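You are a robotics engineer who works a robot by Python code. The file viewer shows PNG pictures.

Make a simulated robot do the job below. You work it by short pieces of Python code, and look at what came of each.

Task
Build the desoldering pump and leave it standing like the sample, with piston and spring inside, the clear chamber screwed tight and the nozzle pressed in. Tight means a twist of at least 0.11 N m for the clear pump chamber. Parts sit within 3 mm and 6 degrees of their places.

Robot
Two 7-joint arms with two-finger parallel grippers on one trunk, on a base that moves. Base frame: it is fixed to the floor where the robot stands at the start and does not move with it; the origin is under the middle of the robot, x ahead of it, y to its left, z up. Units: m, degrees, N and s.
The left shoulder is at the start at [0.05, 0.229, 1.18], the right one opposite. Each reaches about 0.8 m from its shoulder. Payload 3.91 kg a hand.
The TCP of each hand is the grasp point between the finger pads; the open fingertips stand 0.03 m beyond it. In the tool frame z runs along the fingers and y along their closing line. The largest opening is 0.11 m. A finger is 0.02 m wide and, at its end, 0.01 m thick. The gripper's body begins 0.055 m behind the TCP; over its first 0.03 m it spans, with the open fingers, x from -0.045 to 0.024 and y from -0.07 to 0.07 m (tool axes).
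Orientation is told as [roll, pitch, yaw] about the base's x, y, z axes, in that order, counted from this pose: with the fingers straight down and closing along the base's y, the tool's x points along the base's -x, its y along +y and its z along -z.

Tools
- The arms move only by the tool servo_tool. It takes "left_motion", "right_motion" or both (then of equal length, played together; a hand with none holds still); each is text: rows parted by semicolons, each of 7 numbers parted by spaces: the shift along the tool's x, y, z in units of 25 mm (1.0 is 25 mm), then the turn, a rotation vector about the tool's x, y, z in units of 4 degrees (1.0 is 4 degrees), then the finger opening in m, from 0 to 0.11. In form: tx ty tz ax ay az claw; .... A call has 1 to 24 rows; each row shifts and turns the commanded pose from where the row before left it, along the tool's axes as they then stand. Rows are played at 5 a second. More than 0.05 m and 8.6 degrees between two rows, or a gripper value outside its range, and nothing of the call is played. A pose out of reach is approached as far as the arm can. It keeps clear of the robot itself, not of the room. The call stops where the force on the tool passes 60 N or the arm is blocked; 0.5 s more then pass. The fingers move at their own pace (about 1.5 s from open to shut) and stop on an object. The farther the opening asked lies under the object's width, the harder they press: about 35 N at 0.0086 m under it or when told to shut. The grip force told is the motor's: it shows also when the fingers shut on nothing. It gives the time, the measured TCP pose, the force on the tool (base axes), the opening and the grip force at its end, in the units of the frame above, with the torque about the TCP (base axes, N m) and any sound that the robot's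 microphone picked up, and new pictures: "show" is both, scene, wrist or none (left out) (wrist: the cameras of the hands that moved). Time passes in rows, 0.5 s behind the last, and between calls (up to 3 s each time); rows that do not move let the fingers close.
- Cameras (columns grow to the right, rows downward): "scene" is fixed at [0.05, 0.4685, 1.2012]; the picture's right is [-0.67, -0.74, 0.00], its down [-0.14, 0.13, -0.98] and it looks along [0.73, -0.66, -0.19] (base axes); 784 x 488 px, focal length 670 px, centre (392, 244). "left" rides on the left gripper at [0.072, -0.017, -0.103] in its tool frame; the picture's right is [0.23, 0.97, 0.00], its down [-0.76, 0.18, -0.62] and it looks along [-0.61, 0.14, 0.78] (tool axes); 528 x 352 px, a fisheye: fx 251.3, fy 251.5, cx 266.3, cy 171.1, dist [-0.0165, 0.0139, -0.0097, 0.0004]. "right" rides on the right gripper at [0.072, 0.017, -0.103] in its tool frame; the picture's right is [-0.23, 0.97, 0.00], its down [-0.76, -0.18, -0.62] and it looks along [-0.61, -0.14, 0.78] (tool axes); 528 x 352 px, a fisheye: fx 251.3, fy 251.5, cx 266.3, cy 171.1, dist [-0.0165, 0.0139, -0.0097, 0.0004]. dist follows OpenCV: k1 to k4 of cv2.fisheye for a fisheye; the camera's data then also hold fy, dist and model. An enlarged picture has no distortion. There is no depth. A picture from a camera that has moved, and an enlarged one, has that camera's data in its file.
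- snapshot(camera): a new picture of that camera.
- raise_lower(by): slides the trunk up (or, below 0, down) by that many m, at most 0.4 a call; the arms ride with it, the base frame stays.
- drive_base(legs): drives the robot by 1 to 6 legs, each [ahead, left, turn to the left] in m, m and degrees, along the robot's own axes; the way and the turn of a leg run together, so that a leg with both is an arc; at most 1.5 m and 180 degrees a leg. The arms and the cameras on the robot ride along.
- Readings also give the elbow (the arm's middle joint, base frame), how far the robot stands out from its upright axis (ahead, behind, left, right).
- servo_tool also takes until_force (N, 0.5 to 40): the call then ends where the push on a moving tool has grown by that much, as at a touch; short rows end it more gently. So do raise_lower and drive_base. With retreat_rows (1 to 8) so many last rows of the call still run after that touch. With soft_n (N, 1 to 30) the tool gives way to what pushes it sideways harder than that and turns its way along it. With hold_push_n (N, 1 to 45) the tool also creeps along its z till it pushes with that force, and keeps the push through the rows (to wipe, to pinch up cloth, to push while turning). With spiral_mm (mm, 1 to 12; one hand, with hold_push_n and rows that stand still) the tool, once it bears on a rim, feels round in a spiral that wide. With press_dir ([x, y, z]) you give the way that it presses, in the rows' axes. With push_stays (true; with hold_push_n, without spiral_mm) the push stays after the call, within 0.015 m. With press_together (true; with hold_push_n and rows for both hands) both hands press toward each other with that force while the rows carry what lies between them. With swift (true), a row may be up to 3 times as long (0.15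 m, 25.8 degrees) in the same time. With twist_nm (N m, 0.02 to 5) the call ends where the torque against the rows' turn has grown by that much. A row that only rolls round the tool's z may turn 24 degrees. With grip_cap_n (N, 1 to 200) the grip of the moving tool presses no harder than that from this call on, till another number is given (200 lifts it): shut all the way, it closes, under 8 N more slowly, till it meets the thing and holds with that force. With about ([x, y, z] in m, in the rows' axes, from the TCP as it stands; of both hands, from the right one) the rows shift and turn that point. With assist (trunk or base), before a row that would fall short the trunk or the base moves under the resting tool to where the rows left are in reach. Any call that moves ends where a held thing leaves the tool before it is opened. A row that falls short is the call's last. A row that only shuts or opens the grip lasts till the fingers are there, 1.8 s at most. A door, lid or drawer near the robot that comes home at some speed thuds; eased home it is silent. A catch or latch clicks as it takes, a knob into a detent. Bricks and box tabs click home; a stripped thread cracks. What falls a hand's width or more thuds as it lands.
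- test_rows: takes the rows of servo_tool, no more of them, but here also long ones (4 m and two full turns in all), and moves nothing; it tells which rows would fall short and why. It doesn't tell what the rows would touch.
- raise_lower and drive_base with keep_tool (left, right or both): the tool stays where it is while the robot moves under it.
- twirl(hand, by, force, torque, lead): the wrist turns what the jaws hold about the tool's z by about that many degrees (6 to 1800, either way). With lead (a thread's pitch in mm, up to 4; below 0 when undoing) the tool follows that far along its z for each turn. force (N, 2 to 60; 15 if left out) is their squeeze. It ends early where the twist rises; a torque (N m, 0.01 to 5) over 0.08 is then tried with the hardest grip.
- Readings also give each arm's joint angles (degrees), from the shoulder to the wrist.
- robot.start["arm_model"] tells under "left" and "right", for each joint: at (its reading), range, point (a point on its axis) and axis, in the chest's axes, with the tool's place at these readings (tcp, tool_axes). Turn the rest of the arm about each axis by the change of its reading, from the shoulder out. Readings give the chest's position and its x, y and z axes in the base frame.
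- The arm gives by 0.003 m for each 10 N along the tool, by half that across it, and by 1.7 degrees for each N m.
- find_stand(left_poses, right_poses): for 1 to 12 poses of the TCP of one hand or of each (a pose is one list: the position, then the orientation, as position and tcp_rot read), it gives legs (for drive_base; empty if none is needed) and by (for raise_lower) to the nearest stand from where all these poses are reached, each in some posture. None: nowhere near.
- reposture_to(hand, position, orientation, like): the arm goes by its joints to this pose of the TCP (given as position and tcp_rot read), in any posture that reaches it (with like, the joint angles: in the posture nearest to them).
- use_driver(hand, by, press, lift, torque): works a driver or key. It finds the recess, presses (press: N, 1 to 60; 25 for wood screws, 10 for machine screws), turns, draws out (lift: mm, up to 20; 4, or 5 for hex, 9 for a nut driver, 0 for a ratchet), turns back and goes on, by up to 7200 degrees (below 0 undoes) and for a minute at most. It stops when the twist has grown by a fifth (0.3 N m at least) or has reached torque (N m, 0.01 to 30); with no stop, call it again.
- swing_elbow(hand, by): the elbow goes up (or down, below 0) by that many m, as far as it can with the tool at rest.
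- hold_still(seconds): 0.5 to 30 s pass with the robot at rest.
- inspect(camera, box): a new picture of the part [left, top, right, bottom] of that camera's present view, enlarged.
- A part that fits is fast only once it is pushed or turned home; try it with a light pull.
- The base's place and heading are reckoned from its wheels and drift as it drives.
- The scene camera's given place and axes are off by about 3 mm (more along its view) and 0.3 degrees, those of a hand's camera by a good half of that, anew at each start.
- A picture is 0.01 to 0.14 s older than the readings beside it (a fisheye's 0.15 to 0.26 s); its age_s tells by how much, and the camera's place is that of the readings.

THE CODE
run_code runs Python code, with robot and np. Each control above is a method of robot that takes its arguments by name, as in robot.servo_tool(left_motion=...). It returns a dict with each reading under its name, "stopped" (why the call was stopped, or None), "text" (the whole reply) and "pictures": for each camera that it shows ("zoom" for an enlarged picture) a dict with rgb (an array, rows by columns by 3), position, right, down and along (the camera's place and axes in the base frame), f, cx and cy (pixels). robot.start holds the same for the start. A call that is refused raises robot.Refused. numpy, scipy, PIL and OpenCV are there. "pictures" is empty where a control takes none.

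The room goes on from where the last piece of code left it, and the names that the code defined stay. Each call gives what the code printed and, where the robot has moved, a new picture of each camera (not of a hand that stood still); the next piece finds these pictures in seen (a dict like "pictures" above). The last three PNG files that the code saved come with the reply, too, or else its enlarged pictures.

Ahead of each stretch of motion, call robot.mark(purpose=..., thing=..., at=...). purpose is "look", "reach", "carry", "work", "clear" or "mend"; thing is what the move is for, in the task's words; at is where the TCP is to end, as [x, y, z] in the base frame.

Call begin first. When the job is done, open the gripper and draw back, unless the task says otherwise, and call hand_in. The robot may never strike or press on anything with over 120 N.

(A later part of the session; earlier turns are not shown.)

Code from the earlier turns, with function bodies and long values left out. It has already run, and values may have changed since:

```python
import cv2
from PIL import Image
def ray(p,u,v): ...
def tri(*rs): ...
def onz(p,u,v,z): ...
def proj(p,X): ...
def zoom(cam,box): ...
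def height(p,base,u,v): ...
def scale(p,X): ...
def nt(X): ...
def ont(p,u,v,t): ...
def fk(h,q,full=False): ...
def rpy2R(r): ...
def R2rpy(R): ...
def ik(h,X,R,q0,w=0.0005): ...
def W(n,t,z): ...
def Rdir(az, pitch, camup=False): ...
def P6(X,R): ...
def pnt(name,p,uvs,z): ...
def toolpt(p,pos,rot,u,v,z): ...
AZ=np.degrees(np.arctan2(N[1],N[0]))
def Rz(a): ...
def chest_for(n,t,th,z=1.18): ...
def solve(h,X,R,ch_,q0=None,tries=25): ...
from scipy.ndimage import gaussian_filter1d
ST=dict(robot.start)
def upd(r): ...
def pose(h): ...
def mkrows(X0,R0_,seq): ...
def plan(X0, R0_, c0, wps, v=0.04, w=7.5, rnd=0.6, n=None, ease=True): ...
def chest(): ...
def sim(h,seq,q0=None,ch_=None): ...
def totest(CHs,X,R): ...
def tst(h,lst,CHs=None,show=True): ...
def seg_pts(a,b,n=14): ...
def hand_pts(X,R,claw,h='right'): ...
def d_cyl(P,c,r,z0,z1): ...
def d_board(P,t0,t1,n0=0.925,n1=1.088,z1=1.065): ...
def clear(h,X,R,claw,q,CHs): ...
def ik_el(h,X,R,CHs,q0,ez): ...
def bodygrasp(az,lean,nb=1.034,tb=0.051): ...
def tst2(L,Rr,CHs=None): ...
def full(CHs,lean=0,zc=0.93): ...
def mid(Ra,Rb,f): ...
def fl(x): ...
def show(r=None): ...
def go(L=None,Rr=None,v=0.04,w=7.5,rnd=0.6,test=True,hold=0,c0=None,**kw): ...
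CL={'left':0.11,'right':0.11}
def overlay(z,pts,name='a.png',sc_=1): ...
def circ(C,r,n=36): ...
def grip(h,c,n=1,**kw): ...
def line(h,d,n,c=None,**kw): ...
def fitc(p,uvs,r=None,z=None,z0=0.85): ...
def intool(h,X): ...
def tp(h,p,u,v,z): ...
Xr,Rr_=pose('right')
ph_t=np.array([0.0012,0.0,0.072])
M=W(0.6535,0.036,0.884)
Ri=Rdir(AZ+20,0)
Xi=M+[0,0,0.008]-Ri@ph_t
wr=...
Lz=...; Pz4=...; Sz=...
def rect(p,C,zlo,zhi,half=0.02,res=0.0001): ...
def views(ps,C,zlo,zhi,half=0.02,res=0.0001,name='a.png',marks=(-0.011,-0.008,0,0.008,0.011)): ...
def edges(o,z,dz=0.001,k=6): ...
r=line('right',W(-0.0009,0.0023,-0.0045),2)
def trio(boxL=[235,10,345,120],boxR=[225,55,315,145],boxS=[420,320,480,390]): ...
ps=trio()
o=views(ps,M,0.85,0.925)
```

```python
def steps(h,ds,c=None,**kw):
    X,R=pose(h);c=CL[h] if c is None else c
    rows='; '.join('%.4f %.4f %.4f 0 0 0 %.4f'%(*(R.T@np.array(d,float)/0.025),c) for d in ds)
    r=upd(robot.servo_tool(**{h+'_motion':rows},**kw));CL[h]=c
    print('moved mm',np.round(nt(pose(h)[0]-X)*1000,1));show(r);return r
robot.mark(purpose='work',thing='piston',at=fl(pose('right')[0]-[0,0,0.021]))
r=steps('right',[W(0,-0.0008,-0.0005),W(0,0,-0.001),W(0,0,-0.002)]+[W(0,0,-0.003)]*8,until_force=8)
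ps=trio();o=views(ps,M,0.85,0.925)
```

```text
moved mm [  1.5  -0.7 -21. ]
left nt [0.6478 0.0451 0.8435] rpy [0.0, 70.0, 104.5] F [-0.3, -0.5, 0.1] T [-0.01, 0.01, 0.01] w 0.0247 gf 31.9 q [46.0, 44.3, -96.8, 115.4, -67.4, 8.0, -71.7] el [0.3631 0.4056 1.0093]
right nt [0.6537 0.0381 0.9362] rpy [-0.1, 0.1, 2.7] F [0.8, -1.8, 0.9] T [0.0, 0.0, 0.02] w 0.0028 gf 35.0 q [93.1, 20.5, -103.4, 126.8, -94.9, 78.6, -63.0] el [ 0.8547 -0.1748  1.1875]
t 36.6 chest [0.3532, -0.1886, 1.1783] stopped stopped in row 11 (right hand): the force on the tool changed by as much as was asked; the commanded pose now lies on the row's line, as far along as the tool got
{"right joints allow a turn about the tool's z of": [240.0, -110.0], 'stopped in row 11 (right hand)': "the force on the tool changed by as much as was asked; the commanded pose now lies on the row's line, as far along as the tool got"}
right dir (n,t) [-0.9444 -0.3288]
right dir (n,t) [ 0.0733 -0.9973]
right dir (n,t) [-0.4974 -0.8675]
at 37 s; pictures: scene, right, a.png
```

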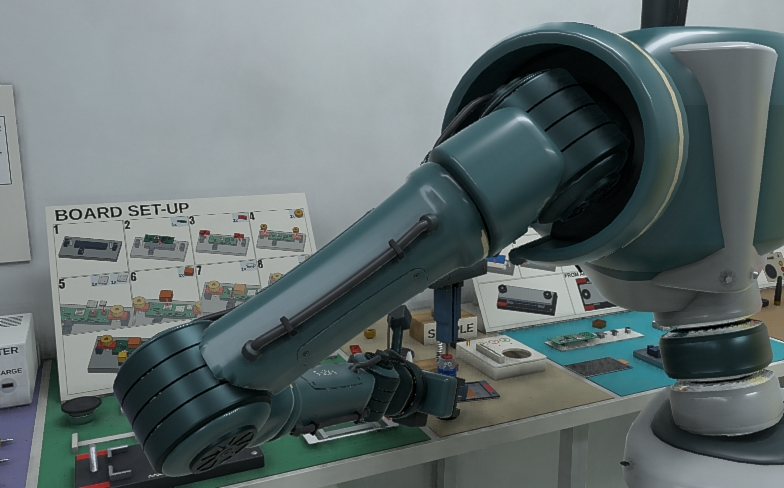

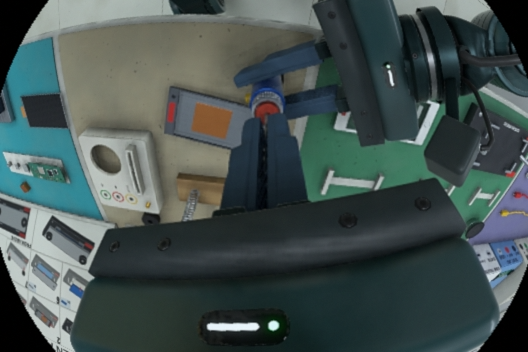

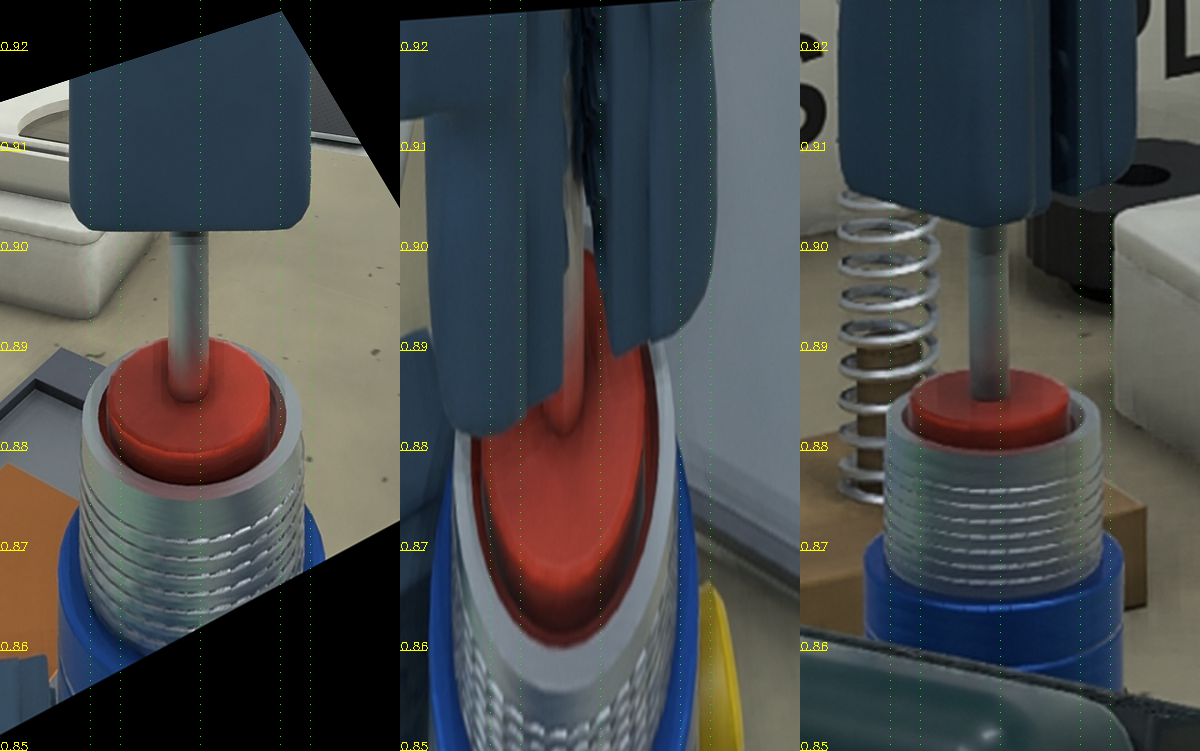

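```python
Xr,Rr_=pose('right');Ax=Xr+Rr_@np.array([0.0012,0,0]);print('axis',nt(Ax))
SPR=W(0.8073,-0.037,0.874)
robot.mark(purpose='clear',thing='piston',at=fl(Xr+[0,0,0.05]))
r=grip('right',0.03,1)
Xr,Rr_=pose('right')
robot.mark(purpose='reach',thing='spring',at=fl(SPR+[0,0,0.008]))
Ri=Rdir(AZ+20,0)
r=go(None,[(Xr+W(0.012,0.004,0.05),Ri,0.03,0.7),(W(0.76,-0.02,0.985),Ri,0.03),(SPR+[0,0,0.045],Ri,0.03,0.7)],v=0.035)
Qz=zoom('right',[225,55,315,145])
```

```text
axis [0.6526 0.0377 0.9362]
left nt [0.6478 0.0451 0.8435] rpy [0.0, 70.0, 104.4] F [-0.2, 0.2, 0.3] T [0.01, 0.03, -0.01] w 0.0247 gf 31.9 q [46.1, 44.3, -96.9, 115.4, -67.4, 7.9, -71.6] el [0.3631 0.4056 1.0093]
right nt [0.6538 0.0382 0.9362] rpy [-0.1, 0.1, 2.7] F [0.6, -0.5, 0.3] T [0.02, 0.01, 0.0] w 0.0299 gf 0.1 q [93.1, 20.5, -103.4, 126.8, -94.9, 78.6, -63.0] el [ 0.8547 -0.1748  1.1875]
t 37.3 chest [0.3532, -0.1886, 1.1784] stopped None
{'left_mean force': [0.15, 0.03, 0.52], 'right_mean force': [-0.1, 0.13, 0.15], "right joints allow a turn about the tool's z of": [240.0, -110.0]}
right rows 11 err mm [-0.9 -1.3  1.1] deg 0.2
left nt [0.6479 0.0451 0.8435] rpy [-0.1, 70.0, 104.4] F [-1.5, -0.2, -0.6] T [0.01, 0.02, -0.02] w 0.0247 gf 32.4 q [46.1, 44.3, -96.9, 115.4, -67.4, 7.9, -71.6] el [0.3631 0.4056 1.0093]
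right nt [ 0.8068 -0.0385  0.9201] rpy [-0.1, 0.1, 3.0] F [0.0, 0.2, -0.1] T [-0.02, 0.01, 0.0] w 0.0299 gf 0.0 q [90.6, 48.4, -104.0, 120.4, -96.7, 78.2, -97.3] el [ 0.8541 -0.3265  1.1792]
t 39.9 chest [0.3532, -0.1886, 1.1784] stopped None
{"right joints allow a turn about the tool's z of": [270.0, -70.0]}
at 40 s; pictures: scene, right, 139_zoom.png
```

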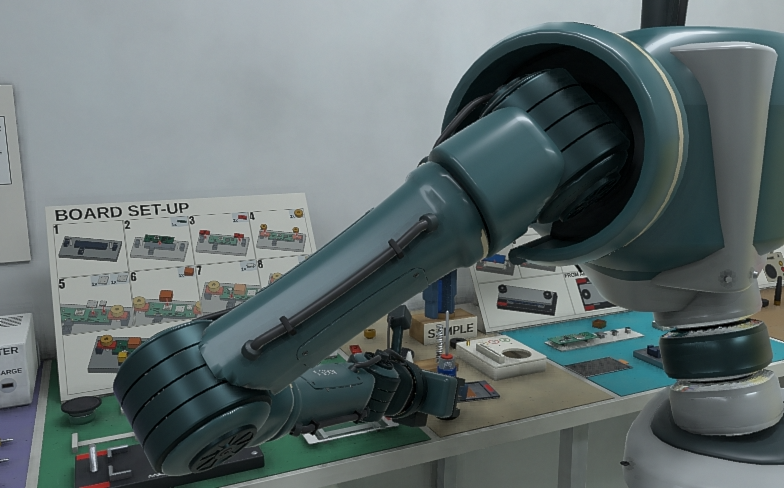

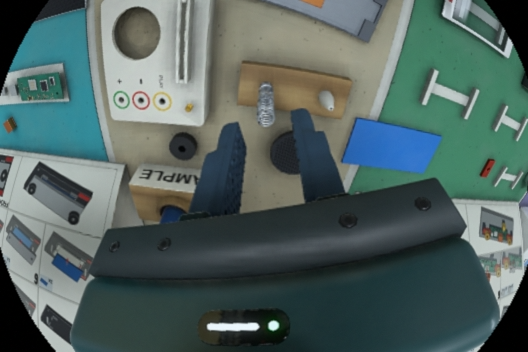

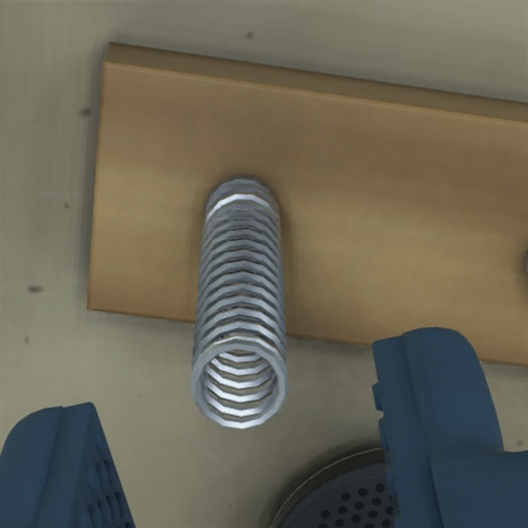

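```python
sp_pts=[(192,385),(288,385),(240,428),(240,341),(206,354),(274,354),(274,416),(206,416)]
for z in(0.872,0.874,0.876): c,r_,e=fitc(Qz,sp_pts,z=z);print(nt(c),intool('right',c),r_,e)
c,r_,e=fitc(Qz,sp_pts,z=0.874)
overlay(Qz,[(circ(c,r_),(0,255,0)),(circ([*c[:2],0.8135],r_),(255,0,0))],sc_=1.4)
Nz=zoom('right',[305,78,349,122]);Image.fromarray(Nz['rgb']).save('b.png')
Sz=zoom('scene',[420,290,480,390]);Image.fromarray(Sz['rgb']).save('c.png')
```

```text
[ 0.8068 -0.0364  0.872 ] [-0.0008  0.002   0.0481] 0.006065057123089746 7.830909585092739e-05
[ 0.8058 -0.0365  0.874 ] [0.0002 0.0023 0.0461] 0.0059851485970866675 7.727735462635926e-05
[ 0.8048 -0.0367  0.876 ] [0.0012 0.0025 0.0441] 0.005905240071094244 7.624561453688922e-05
at 40 s; pictures: a.png, b.png, c.png
```

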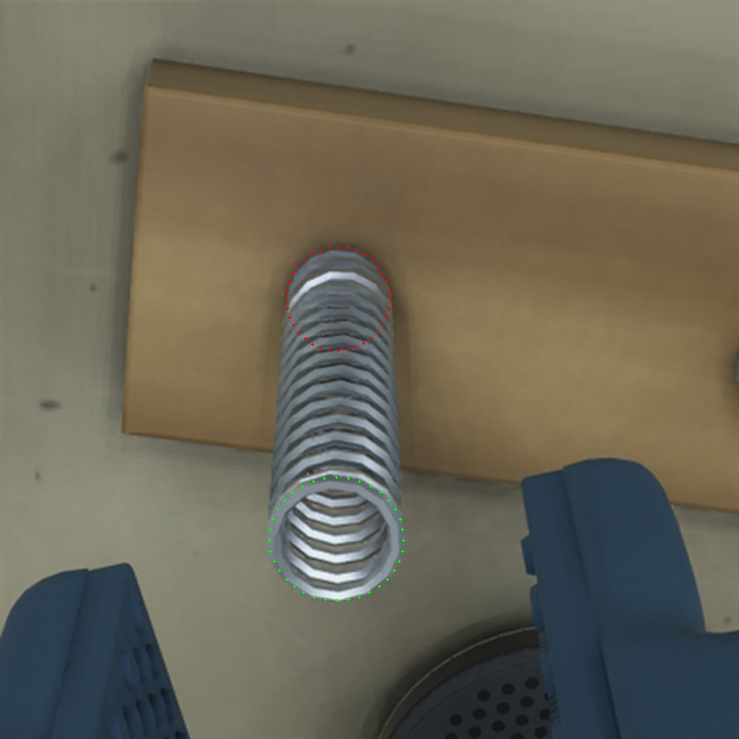

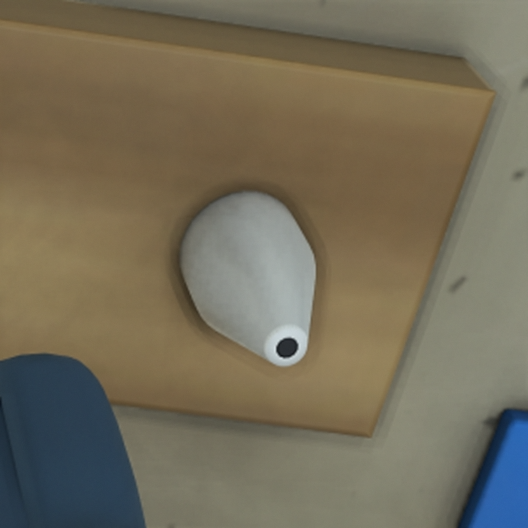

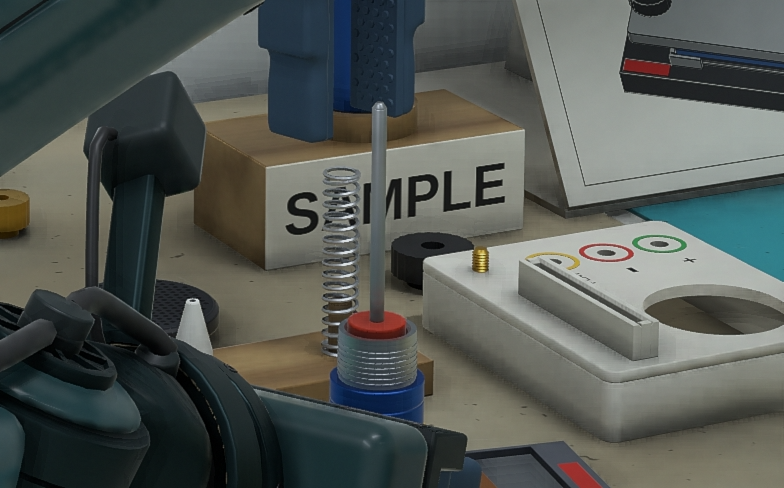

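```python
Xr,Rr_=pose('right');BIAS=np.array([0,0.0008,0])
SPc=c-Rr_@BIAS
print('nozzle',nt(onz(Nz,286,347,0.839)), nt(onz(Nz,243,255,0.8135)))
NZc=onz(Nz,286,347,0.839)-Rr_@BIAS
Xs_=np.array([*SPc[:2],0.880])
robot.mark(purpose='reach',thing='spring',at=fl(Xs_))
r=go(None,[(Xs_,Ri,0.024)],v=0.012,rnd=0.5)
r=grip('right',0.0,1,grip_cap_n=9)
Qz=zoom('right',[225,55,315,145]);Sz=zoom('scene',[420,290,480,390])
```

```text
nozzle [0.8064 0.0171 0.839 ] [0.807  0.0179 0.8135]
right rows 5 err mm [ 0.3  2.7 -0.1] deg 0.27
left nt [0.6478 0.0451 0.8435] rpy [-0.1, 70.0, 104.4] F [0.5, 0.0, 0.6] T [0.01, 0.04, -0.07] w 0.0247 gf 31.9 q [45.0, 44.2, -96.1, 114.9, -67.2, 8.4, -72.5] el [0.3624 0.4052 1.0117]
right nt [ 0.8055 -0.0346  0.8799] rpy [-0.1, 0.2, 3.0] F [-0.4, -1.0, 0.5] T [0.0, 0.0, -0.03] w 0.0246 gf 0.0 q [86.1, 46.7, -107.3, 117.7, -102.1, 73.7, -96.7] el [ 0.8526 -0.3189  1.157 ]
t 41.3 chest [0.3532, -0.1893, 1.1808] stopped None
{"right joints allow a turn about the tool's z of": [270.0, -70.0]}
left nt [0.6479 0.0449 0.8435] rpy [-0.1, 70.0, 104.4] F [1.1, 0.4, 0.6] T [0.03, -0.04, 0.01] w 0.0247 gf 32.2 q [45.0, 44.2, -96.1, 114.9, -67.2, 8.4, -72.5] el [0.3624 0.4052 1.0117]
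right nt [ 0.8056 -0.0371  0.879 ] rpy [-0.2, -0.3, 3.0] F [-0.1, -3.6, 0.9] T [-0.17, -0.03, -0.01] w 0.0112 gf 7.8 q [86.0, 46.8, -107.3, 118.0, -102.6, 73.8, -96.4] el [ 0.8526 -0.3189  1.157 ]
t 42.9 chest [0.3532, -0.1896, 1.1808] stopped None
{'left_mean force': [0.0, -0.11, -0.05], 'right_mean force': [-0.08, -1.03, -0.02], "right joints allow a turn about the tool's z of": [270.0, -70.0]}
at 43 s; pictures: scene, right, 146_zoom.png, 147_zoom.png
```

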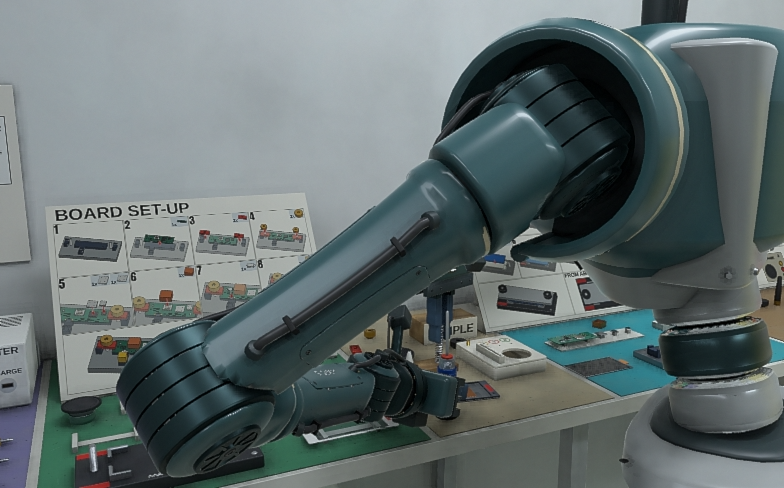

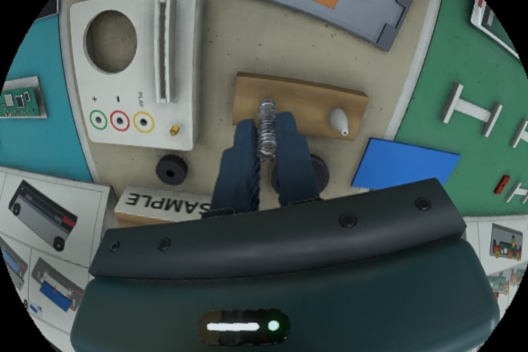

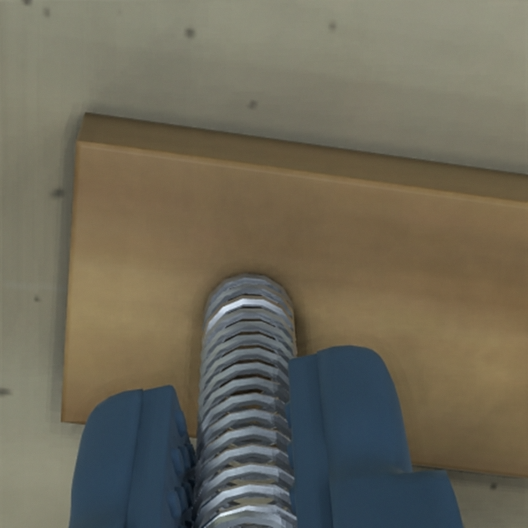

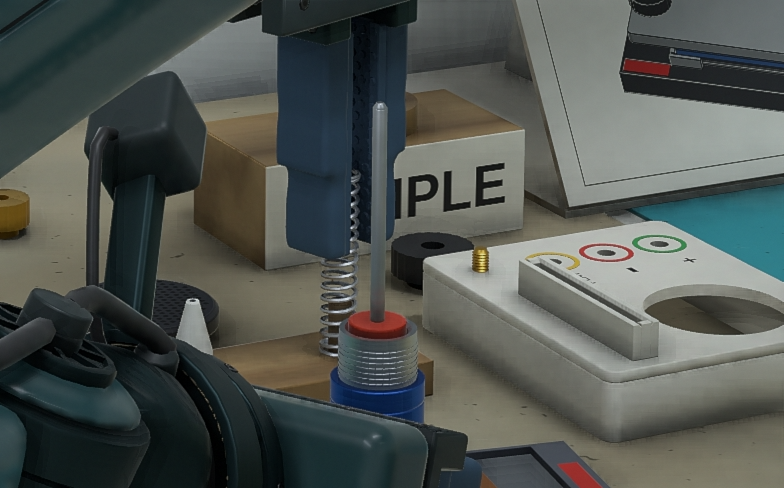

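```python
Xr,Rr_=pose('right')
sb_t=np.array([0,0,0.879-0.8135])
AX=W(0.6526,0.0377,0)
Xo=AX+[0,0,0.947+0.007+0.0655]
wr=[(Xr+[0,-0.0015,0.002],Rr_,0,0.1),(Xr+[0,-0.0015,0.04],Rr_,0,0.4),(W(0.79,-0.03,0.98),Ri,0),(Xo+W(0.04,-0.02,0.012),Ri,0),(Xo,Ri,0,0.6)]
robot.mark(purpose='carry',thing='spring',at=fl(AX+[0,0,0.886+0.0655]))
r=go(None,wr,v=0.035,rnd=0.5)
ps=[zoom('right',[225,55,315,145]),zoom('scene',[420,270,480,370]),zoom('left',[240,0,380,12])]
o=views(ps,AX,0.92,0.98,marks=(-0.006,-0.002,0.002,0.006))
```

```text
right rows 13 err mm [1.4 1.5 2.6] deg 0.4
left nt [0.6478 0.0451 0.8435] rpy [0.0, 70.0, 104.5] F [0.4, 0.7, -0.1] T [0.0, -0.01, 0.0] w 0.0247 gf 32.7 q [45.1, 44.2, -96.1, 114.9, -67.2, 8.4, -72.5] el [0.3624 0.4052 1.0117]
right nt [0.6535 0.0396 1.0221] rpy [0.4, 0.0, 2.9] F [0.7, -0.2, -0.1] T [0.02, 0.0, 0.01] w 0.0112 gf 7.9 q [101.8, 22.0, -93.6, 127.3, -81.0, 83.7, -65.3] el [ 0.8503 -0.1888  1.2365]
t 46.0 chest [0.3532, -0.1893, 1.1807] stopped None
{"right joints allow a turn about the tool's z of": [300.0, -100.0]}
right dir (n,t) [ 0.0856 -0.9963]
right dir (n,t) [-0.4963 -0.8681]
right dir (n,t) [-0.9455 -0.3256]
at 46 s; pictures: scene, right, a.png
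```

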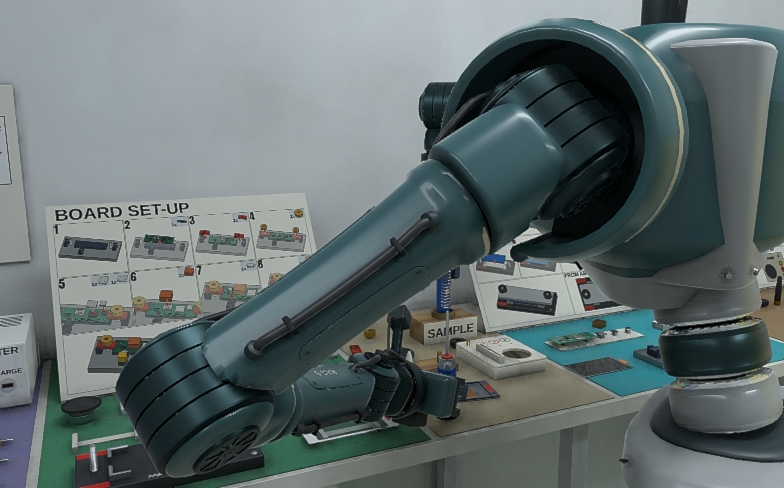

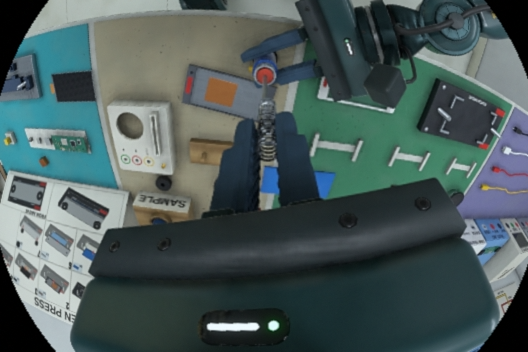

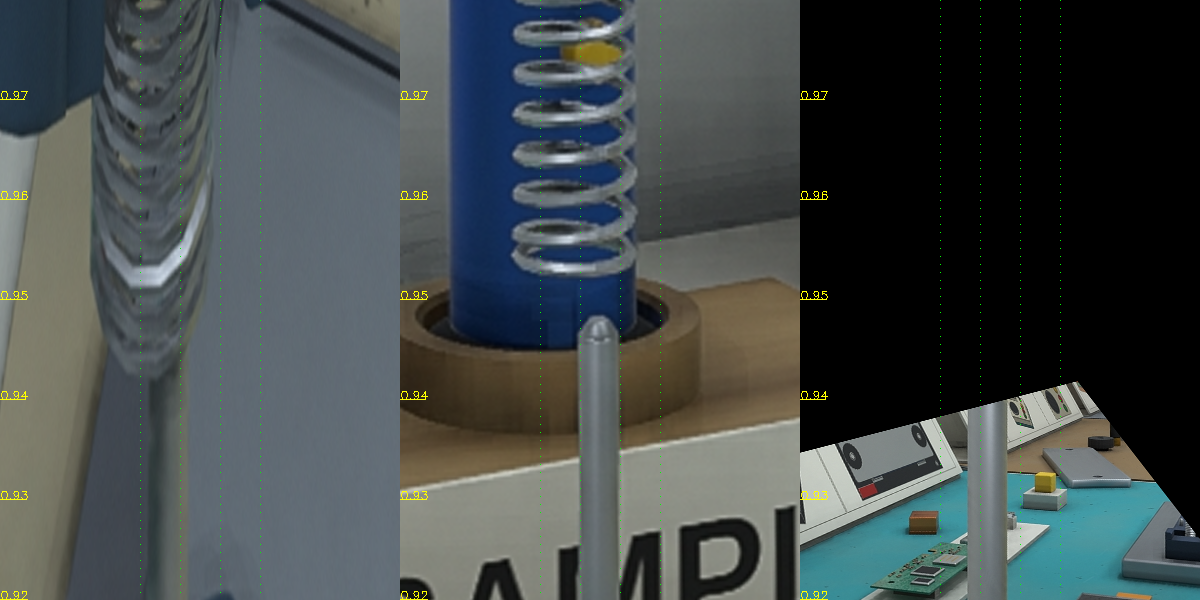

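```python
robot.mark(purpose='carry',thing='spring',at=fl(AX+[0,0,0.886+0.0655]))
r=steps('right',[W(-0.0016,-0.0016,-0.002)]+[W(0,0,-0.005)]*14+[W(0,0,-0.002)]*2,until_force=3)
ps=[zoom('left',[235,10,345,120]),zoom('right',[225,55,315,145]),zoom('scene',[420,290,480,390])]
o=views(ps,AX,0.865,0.955,marks=(-0.006,-0.002,0.002,0.006))
```

```text
moved mm [ -1.6  -2.3 -68.1]
left nt [0.6478 0.0451 0.8435] rpy [-0.1, 70.0, 104.4] F [0.0, 0.7, 0.7] T [0.0, 0.02, 0.0] w 0.0247 gf 32.4 q [45.1, 44.2, -96.1, 114.9, -67.2, 8.4, -72.5] el [0.3624 0.4052 1.0117]
right nt [0.6519 0.0373 0.954 ] rpy [0.4, 0.0, 2.9] F [0.4, -1.2, 0.3] T [0.0, -0.02, -0.04] w 0.0112 gf 8.7 q [94.4, 21.1, -101.7, 127.8, -93.1, 79.1, -63.1] el [ 0.8554 -0.1794  1.1971]
t 49.7 chest [0.3532, -0.1893, 1.1806] stopped stopped in row 16 (right hand): the force on the tool changed by as much as was asked; the commanded pose now lies on the row's line, as far along as the tool got
{"right joints allow a turn about the tool's z of": [230.0, -100.0], 'stopped in row 16 (right hand)': "the force on the tool changed by as much as was asked; the commanded pose now lies on the row's line, as far along as the tool got"}
right dir (n,t) [-0.9455 -0.3256]
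right dir (n,t) [ 0.1413 -0.99  ]
right dir (n,t) [-0.4963 -0.8681]
at 50 s; pictures: scene, right, a.png
```

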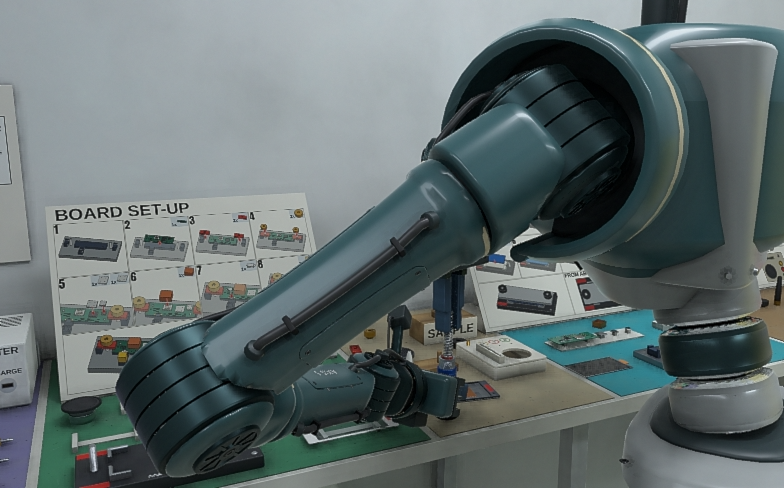

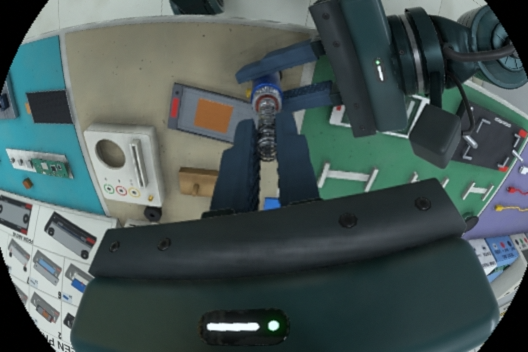

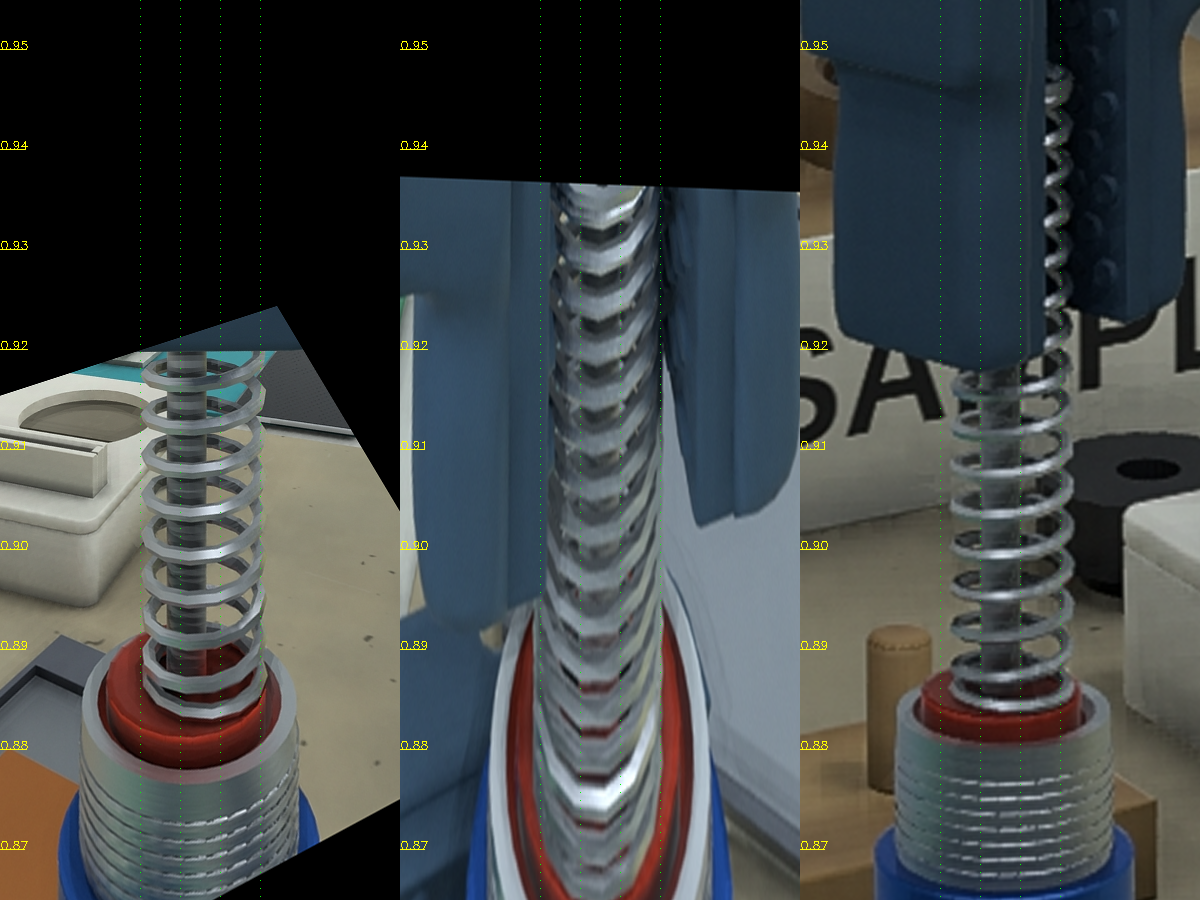

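```python
r=steps('right',[W(0.0014,-0.0001,0.0)])
ps=[zoom('left',[235,10,345,120]),zoom('right',[225,55,315,145]),zoom('scene',[420,290,480,390])]
o=views(ps,AX,0.865,0.955,marks=(-0.006,-0.002,0.002,0.006))
```

```text
moved mm [ 2.2  1.2 -1.4]
left nt [0.6478 0.0451 0.8435] rpy [0.0, 70.0, 104.5] F [0.3, 0.2, 0.5] T [-0.02, 0.0, 0.0] w 0.0247 gf 32.7 q [45.1, 44.2, -96.1, 114.9, -67.2, 8.4, -72.5] el [0.3624 0.4052 1.0117]
right nt [0.6541 0.0385 0.9526] rpy [0.4, 0.0, 2.9] F [0.0, 0.4, 0.5] T [-0.02, -0.01, -0.02] w 0.0112 gf 8.4 q [94.4, 21.3, -101.7, 127.6, -93.1, 79.1, -63.6] el [ 0.8552 -0.1797  1.2028]
t 50.2 chest [0.3532, -0.1893, 1.1807] stopped None
{"right joints allow a turn about the tool's z of": [230.0, -100.0]}
right dir (n,t) [-0.9455 -0.3256]
right dir (n,t) [ 0.1391 -0.9903]
right dir (n,t) [-0.4963 -0.8681]
at 50 s; pictures: scene, a.png
```

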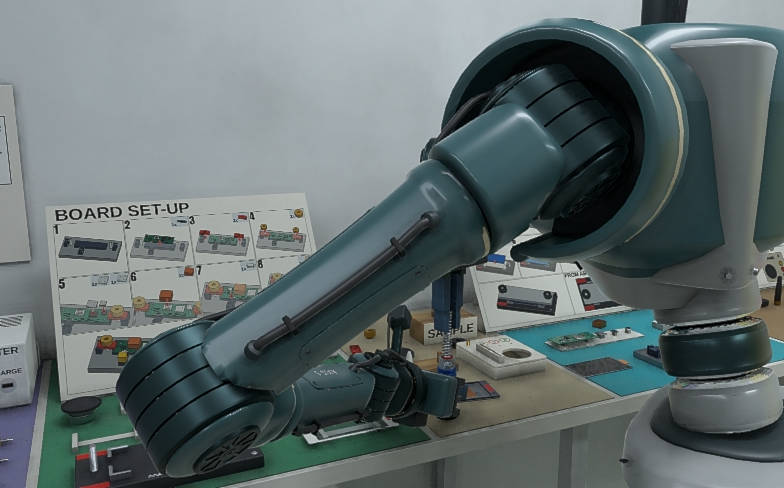

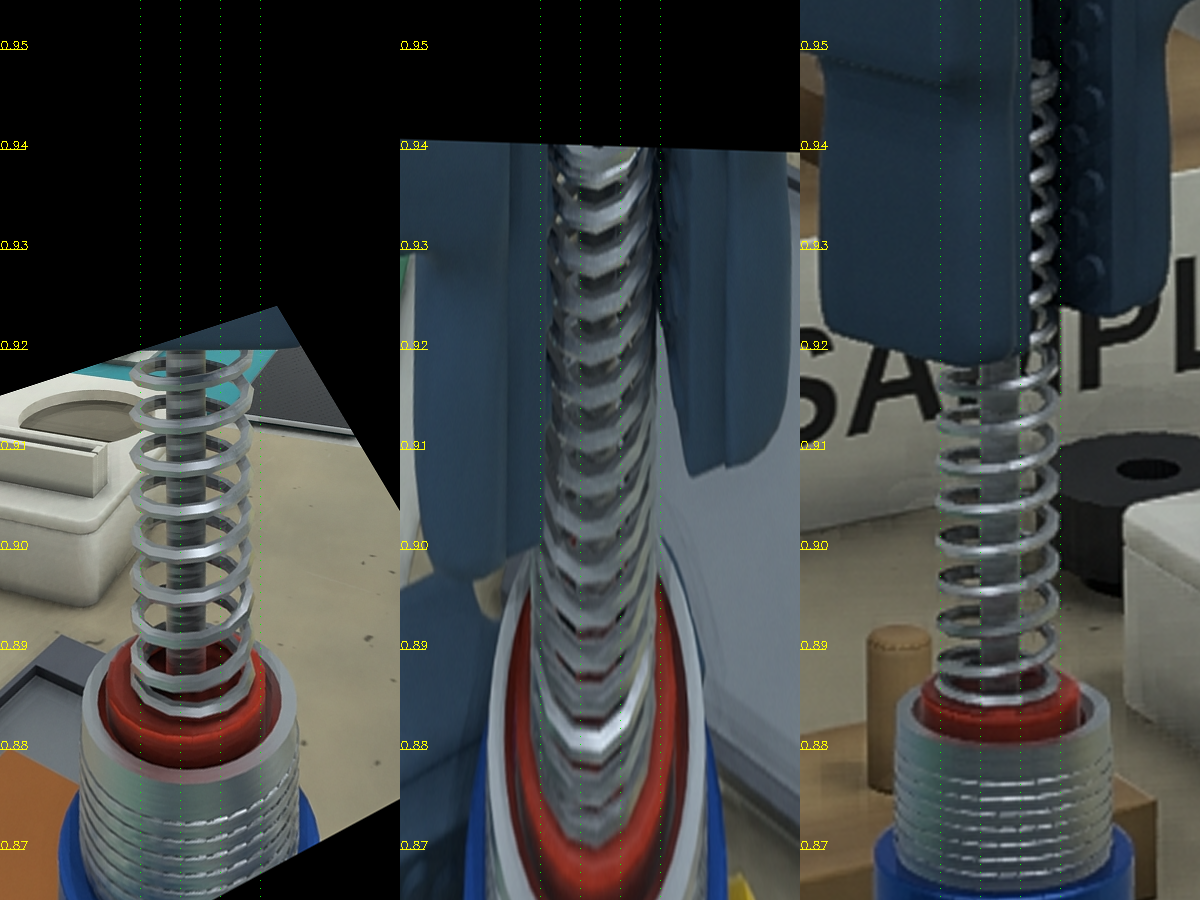

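```python
Xr,Rr_=pose('right')
robot.mark(purpose='clear',thing='spring',at=fl(Xr+[0,0,0.04]))
r=grip('right',0.03,1)
Xr,Rr_=pose('right')
Rc2=Rdir(AZ+10,0);CHB=W(1.0715,-0.0095,0.8895)
wr=[(Xr+W(0.006,0.002,0.042),Rr_,0.032,0.6),(W(0.85,0.01,1.01),Rc2,0.044),(CHB+W(-0.03,0,0.095),Rc2,0.048),(CHB+[0,0,0.048],Rc2,0.048,0.6)]
sq=plan(Xr,Rr_,0.03,wr)
m={}
for (X,R,c_),(q,e,a) in zip(sq,sim('right',sq)):
    for k,v in clear('right',X,R,c_,q,chest()).items(): m[k]=min(m.get(k,9),round(v,3))
print(len(sq),m,np.round(q))
if min(m.values())>0.015:
    robot.mark(purpose='reach',thing='clear pump chamber',at=fl(CHB-[0,0,0.004]))
    r=go(None,wr)
    Cz=zoom('right',[225,60,315,150]);Sz=zoom('scene',[420,290,480,390])
```

```text
left nt [0.6478 0.0451 0.8435] rpy [0.0, 70.0, 104.4] F [-0.3, -0.2, -0.6] T [0.01, 0.02, -0.01] w 0.0247 gf 32.1 q [45.1, 44.2, -96.1, 114.9, -67.2, 8.4, -72.5] el [0.3624 0.4052 1.0117]
right nt [0.6541 0.0385 0.9526] rpy [0.4, 0.0, 2.9] F [-0.8, 0.2, -0.2] T [-0.02, -0.01, 0.01] w 0.0305 gf 0.0 q [94.4, 21.3, -101.7, 127.6, -93.1, 79.1, -63.6] el [ 0.8552 -0.1797  1.2028]
t 51.0 chest [0.3532, -0.1893, 1.1807] stopped None
{'left_mean force': [-0.21, -0.14, -0.34], 'right_mean force': [0.05, -0.18, -0.04], "right joints allow a turn about the tool's z of": [230.0, -100.0]}
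16 {'sample': 0.055, 'board': 0.032, 'board2': 0.095, 'wall': 0.018, 'chamber': 0.018} [  88.   29.  -99.   47.  -84.   82. -141.]
right rows 16 err mm [ 0.8 -1.4 -0.9] deg 0.31
left nt [0.6479 0.0451 0.8435] rpy [0.0, 70.0, 104.4] F [-0.2, -1.0, -0.4] T [-0.02, -0.02, 0.04] w 0.0247 gf 32.5 q [45.2, 44.2, -96.2, 115.0, -67.2, 8.4, -72.4] el [0.3624 0.4052 1.0117]
right nt [ 1.0727 -0.0106  0.9366] rpy [-0.3, 0.0, -7.2] F [0.9, -0.7, 0.0] T [0.02, -0.06, 0.03] w 0.048 gf 0.1 q [87.8, 28.7, -97.8, 47.3, -85.5, 82.3, -141.2] el [ 0.861  -0.2199  1.1645]
t 54.6 chest [0.3533, -0.1893, 1.1804] stopped None
{"right joints allow a turn about the tool's z of": [310.0, -30.0]}
at 55 s; pictures: scene, right, 168_zoom.png, 169_zoom.png
```

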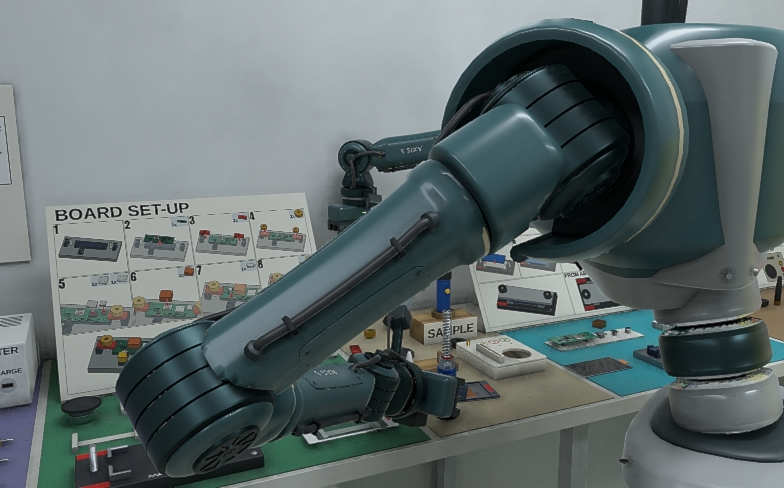

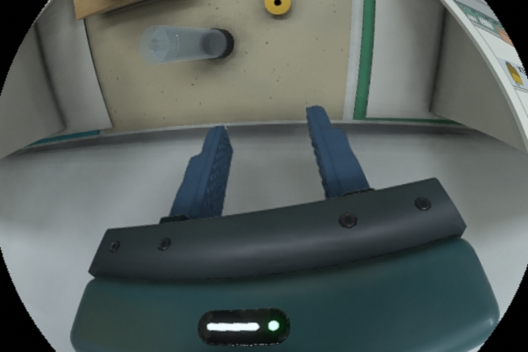

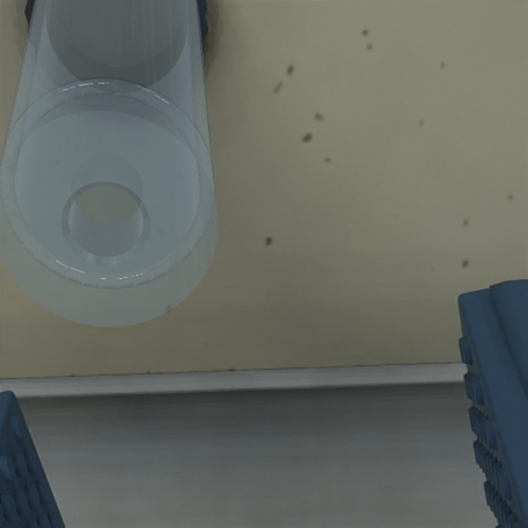

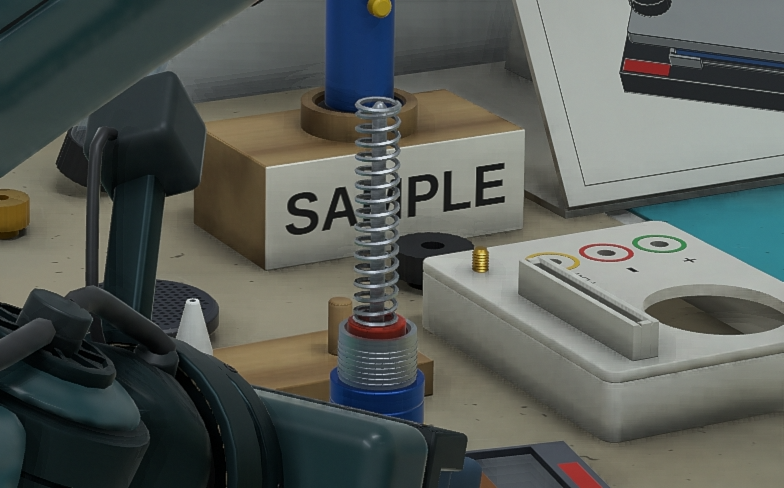

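```python
print({k:(v['age_s']) for k,v in seen.items()})
prev=seen['right']
a=robot.snapshot(camera='right');print(a['text'][:300]);Ca=a['pictures']['right']
Cz2=zoom('right',[120,0,260,100]);Sz2=zoom('scene',[350,290,440,360]);Lz2=zoom('left',[30,0,150,40])
```

```text
{'scene': 0.119, 'right': 0.233, 'left': 0.213}
taken
at 56 s; pictures: 172_zoom.png, 173_zoom.png, 174_zoom.png
```

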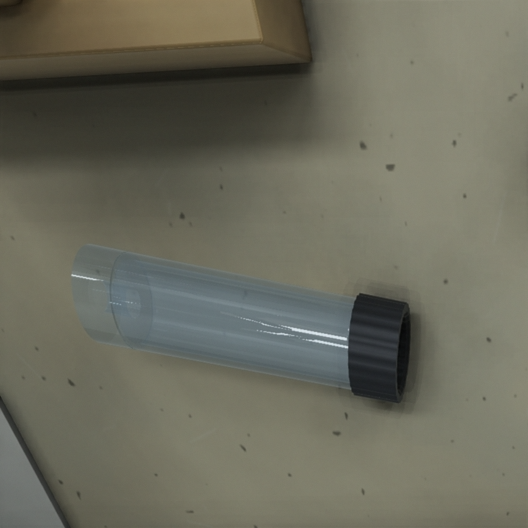

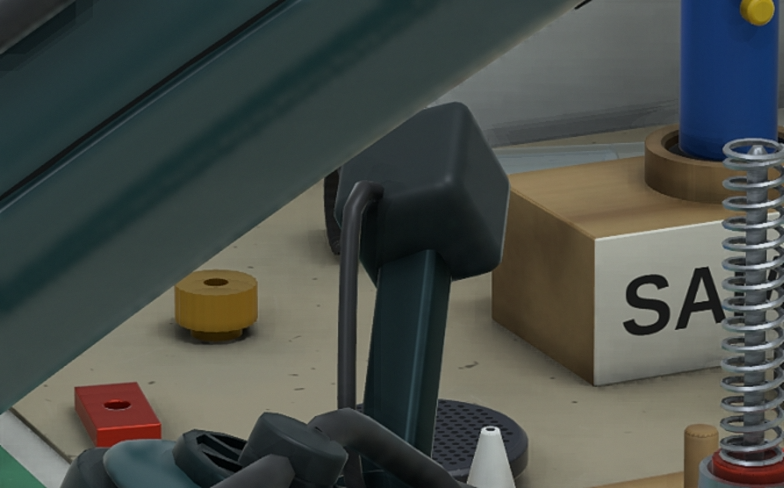

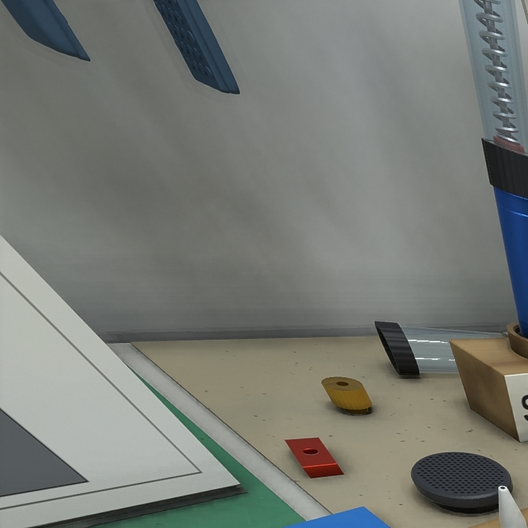

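```python
print('first zoom: top',nt(onz(Cz,106,218,0.889)),'ring',nt(onz(Cz,116,15,0.812)))
Cz3=zoom('right',[120,0,260,100])
print('diff',np.abs(Cz3['rgb'].astype(int)-Cz2['rgb']).mean(), ST['t'])
ringe=onz(Cz3,403,352,0.8155);tope=onz(Cz3,84,292,0.814)
print('ring end',nt(ringe),'closed end',nt(tope),np.linalg.norm(ringe-tope))
e1=[onz(Cz3,u,v,0.814) for u,v in[(90,244),(352,297)]];e2=[onz(Cz3,u,v,0.814) for u,v in[(92,340),(349,388)]]
print([nt(x) for x in e1+e2])
print('sample block back corner',nt(onz(Cz3,310,62,0.801)),nt(onz(Cz3,263,42,0.84)))
Cw=zoom('right',[40,0,320,60])
```

```text
first zoom: top [ 1.0542 -0.0257  0.889 ] ring [ 1.0503 -0.0301  0.812 ]
diff 1.2723554197275788 54.6
ring end [ 1.0439 -0.054   0.8155] closed end [ 1.0227 -0.1471  0.814 ] 0.09541707798746685
[array([ 1.011 , -0.1394,  0.814 ]), array([ 1.0283, -0.0669,  0.814 ]), array([ 1.0356, -0.151 ,  0.814 ]), array([ 1.0539, -0.074 ,  0.814 ])]
sample block back corner [ 0.9752 -0.0686  0.801 ] [ 0.975  -0.0679  0.84  ]
at 56 s; pictures: 175_zoom.png, 176_zoom.png
```

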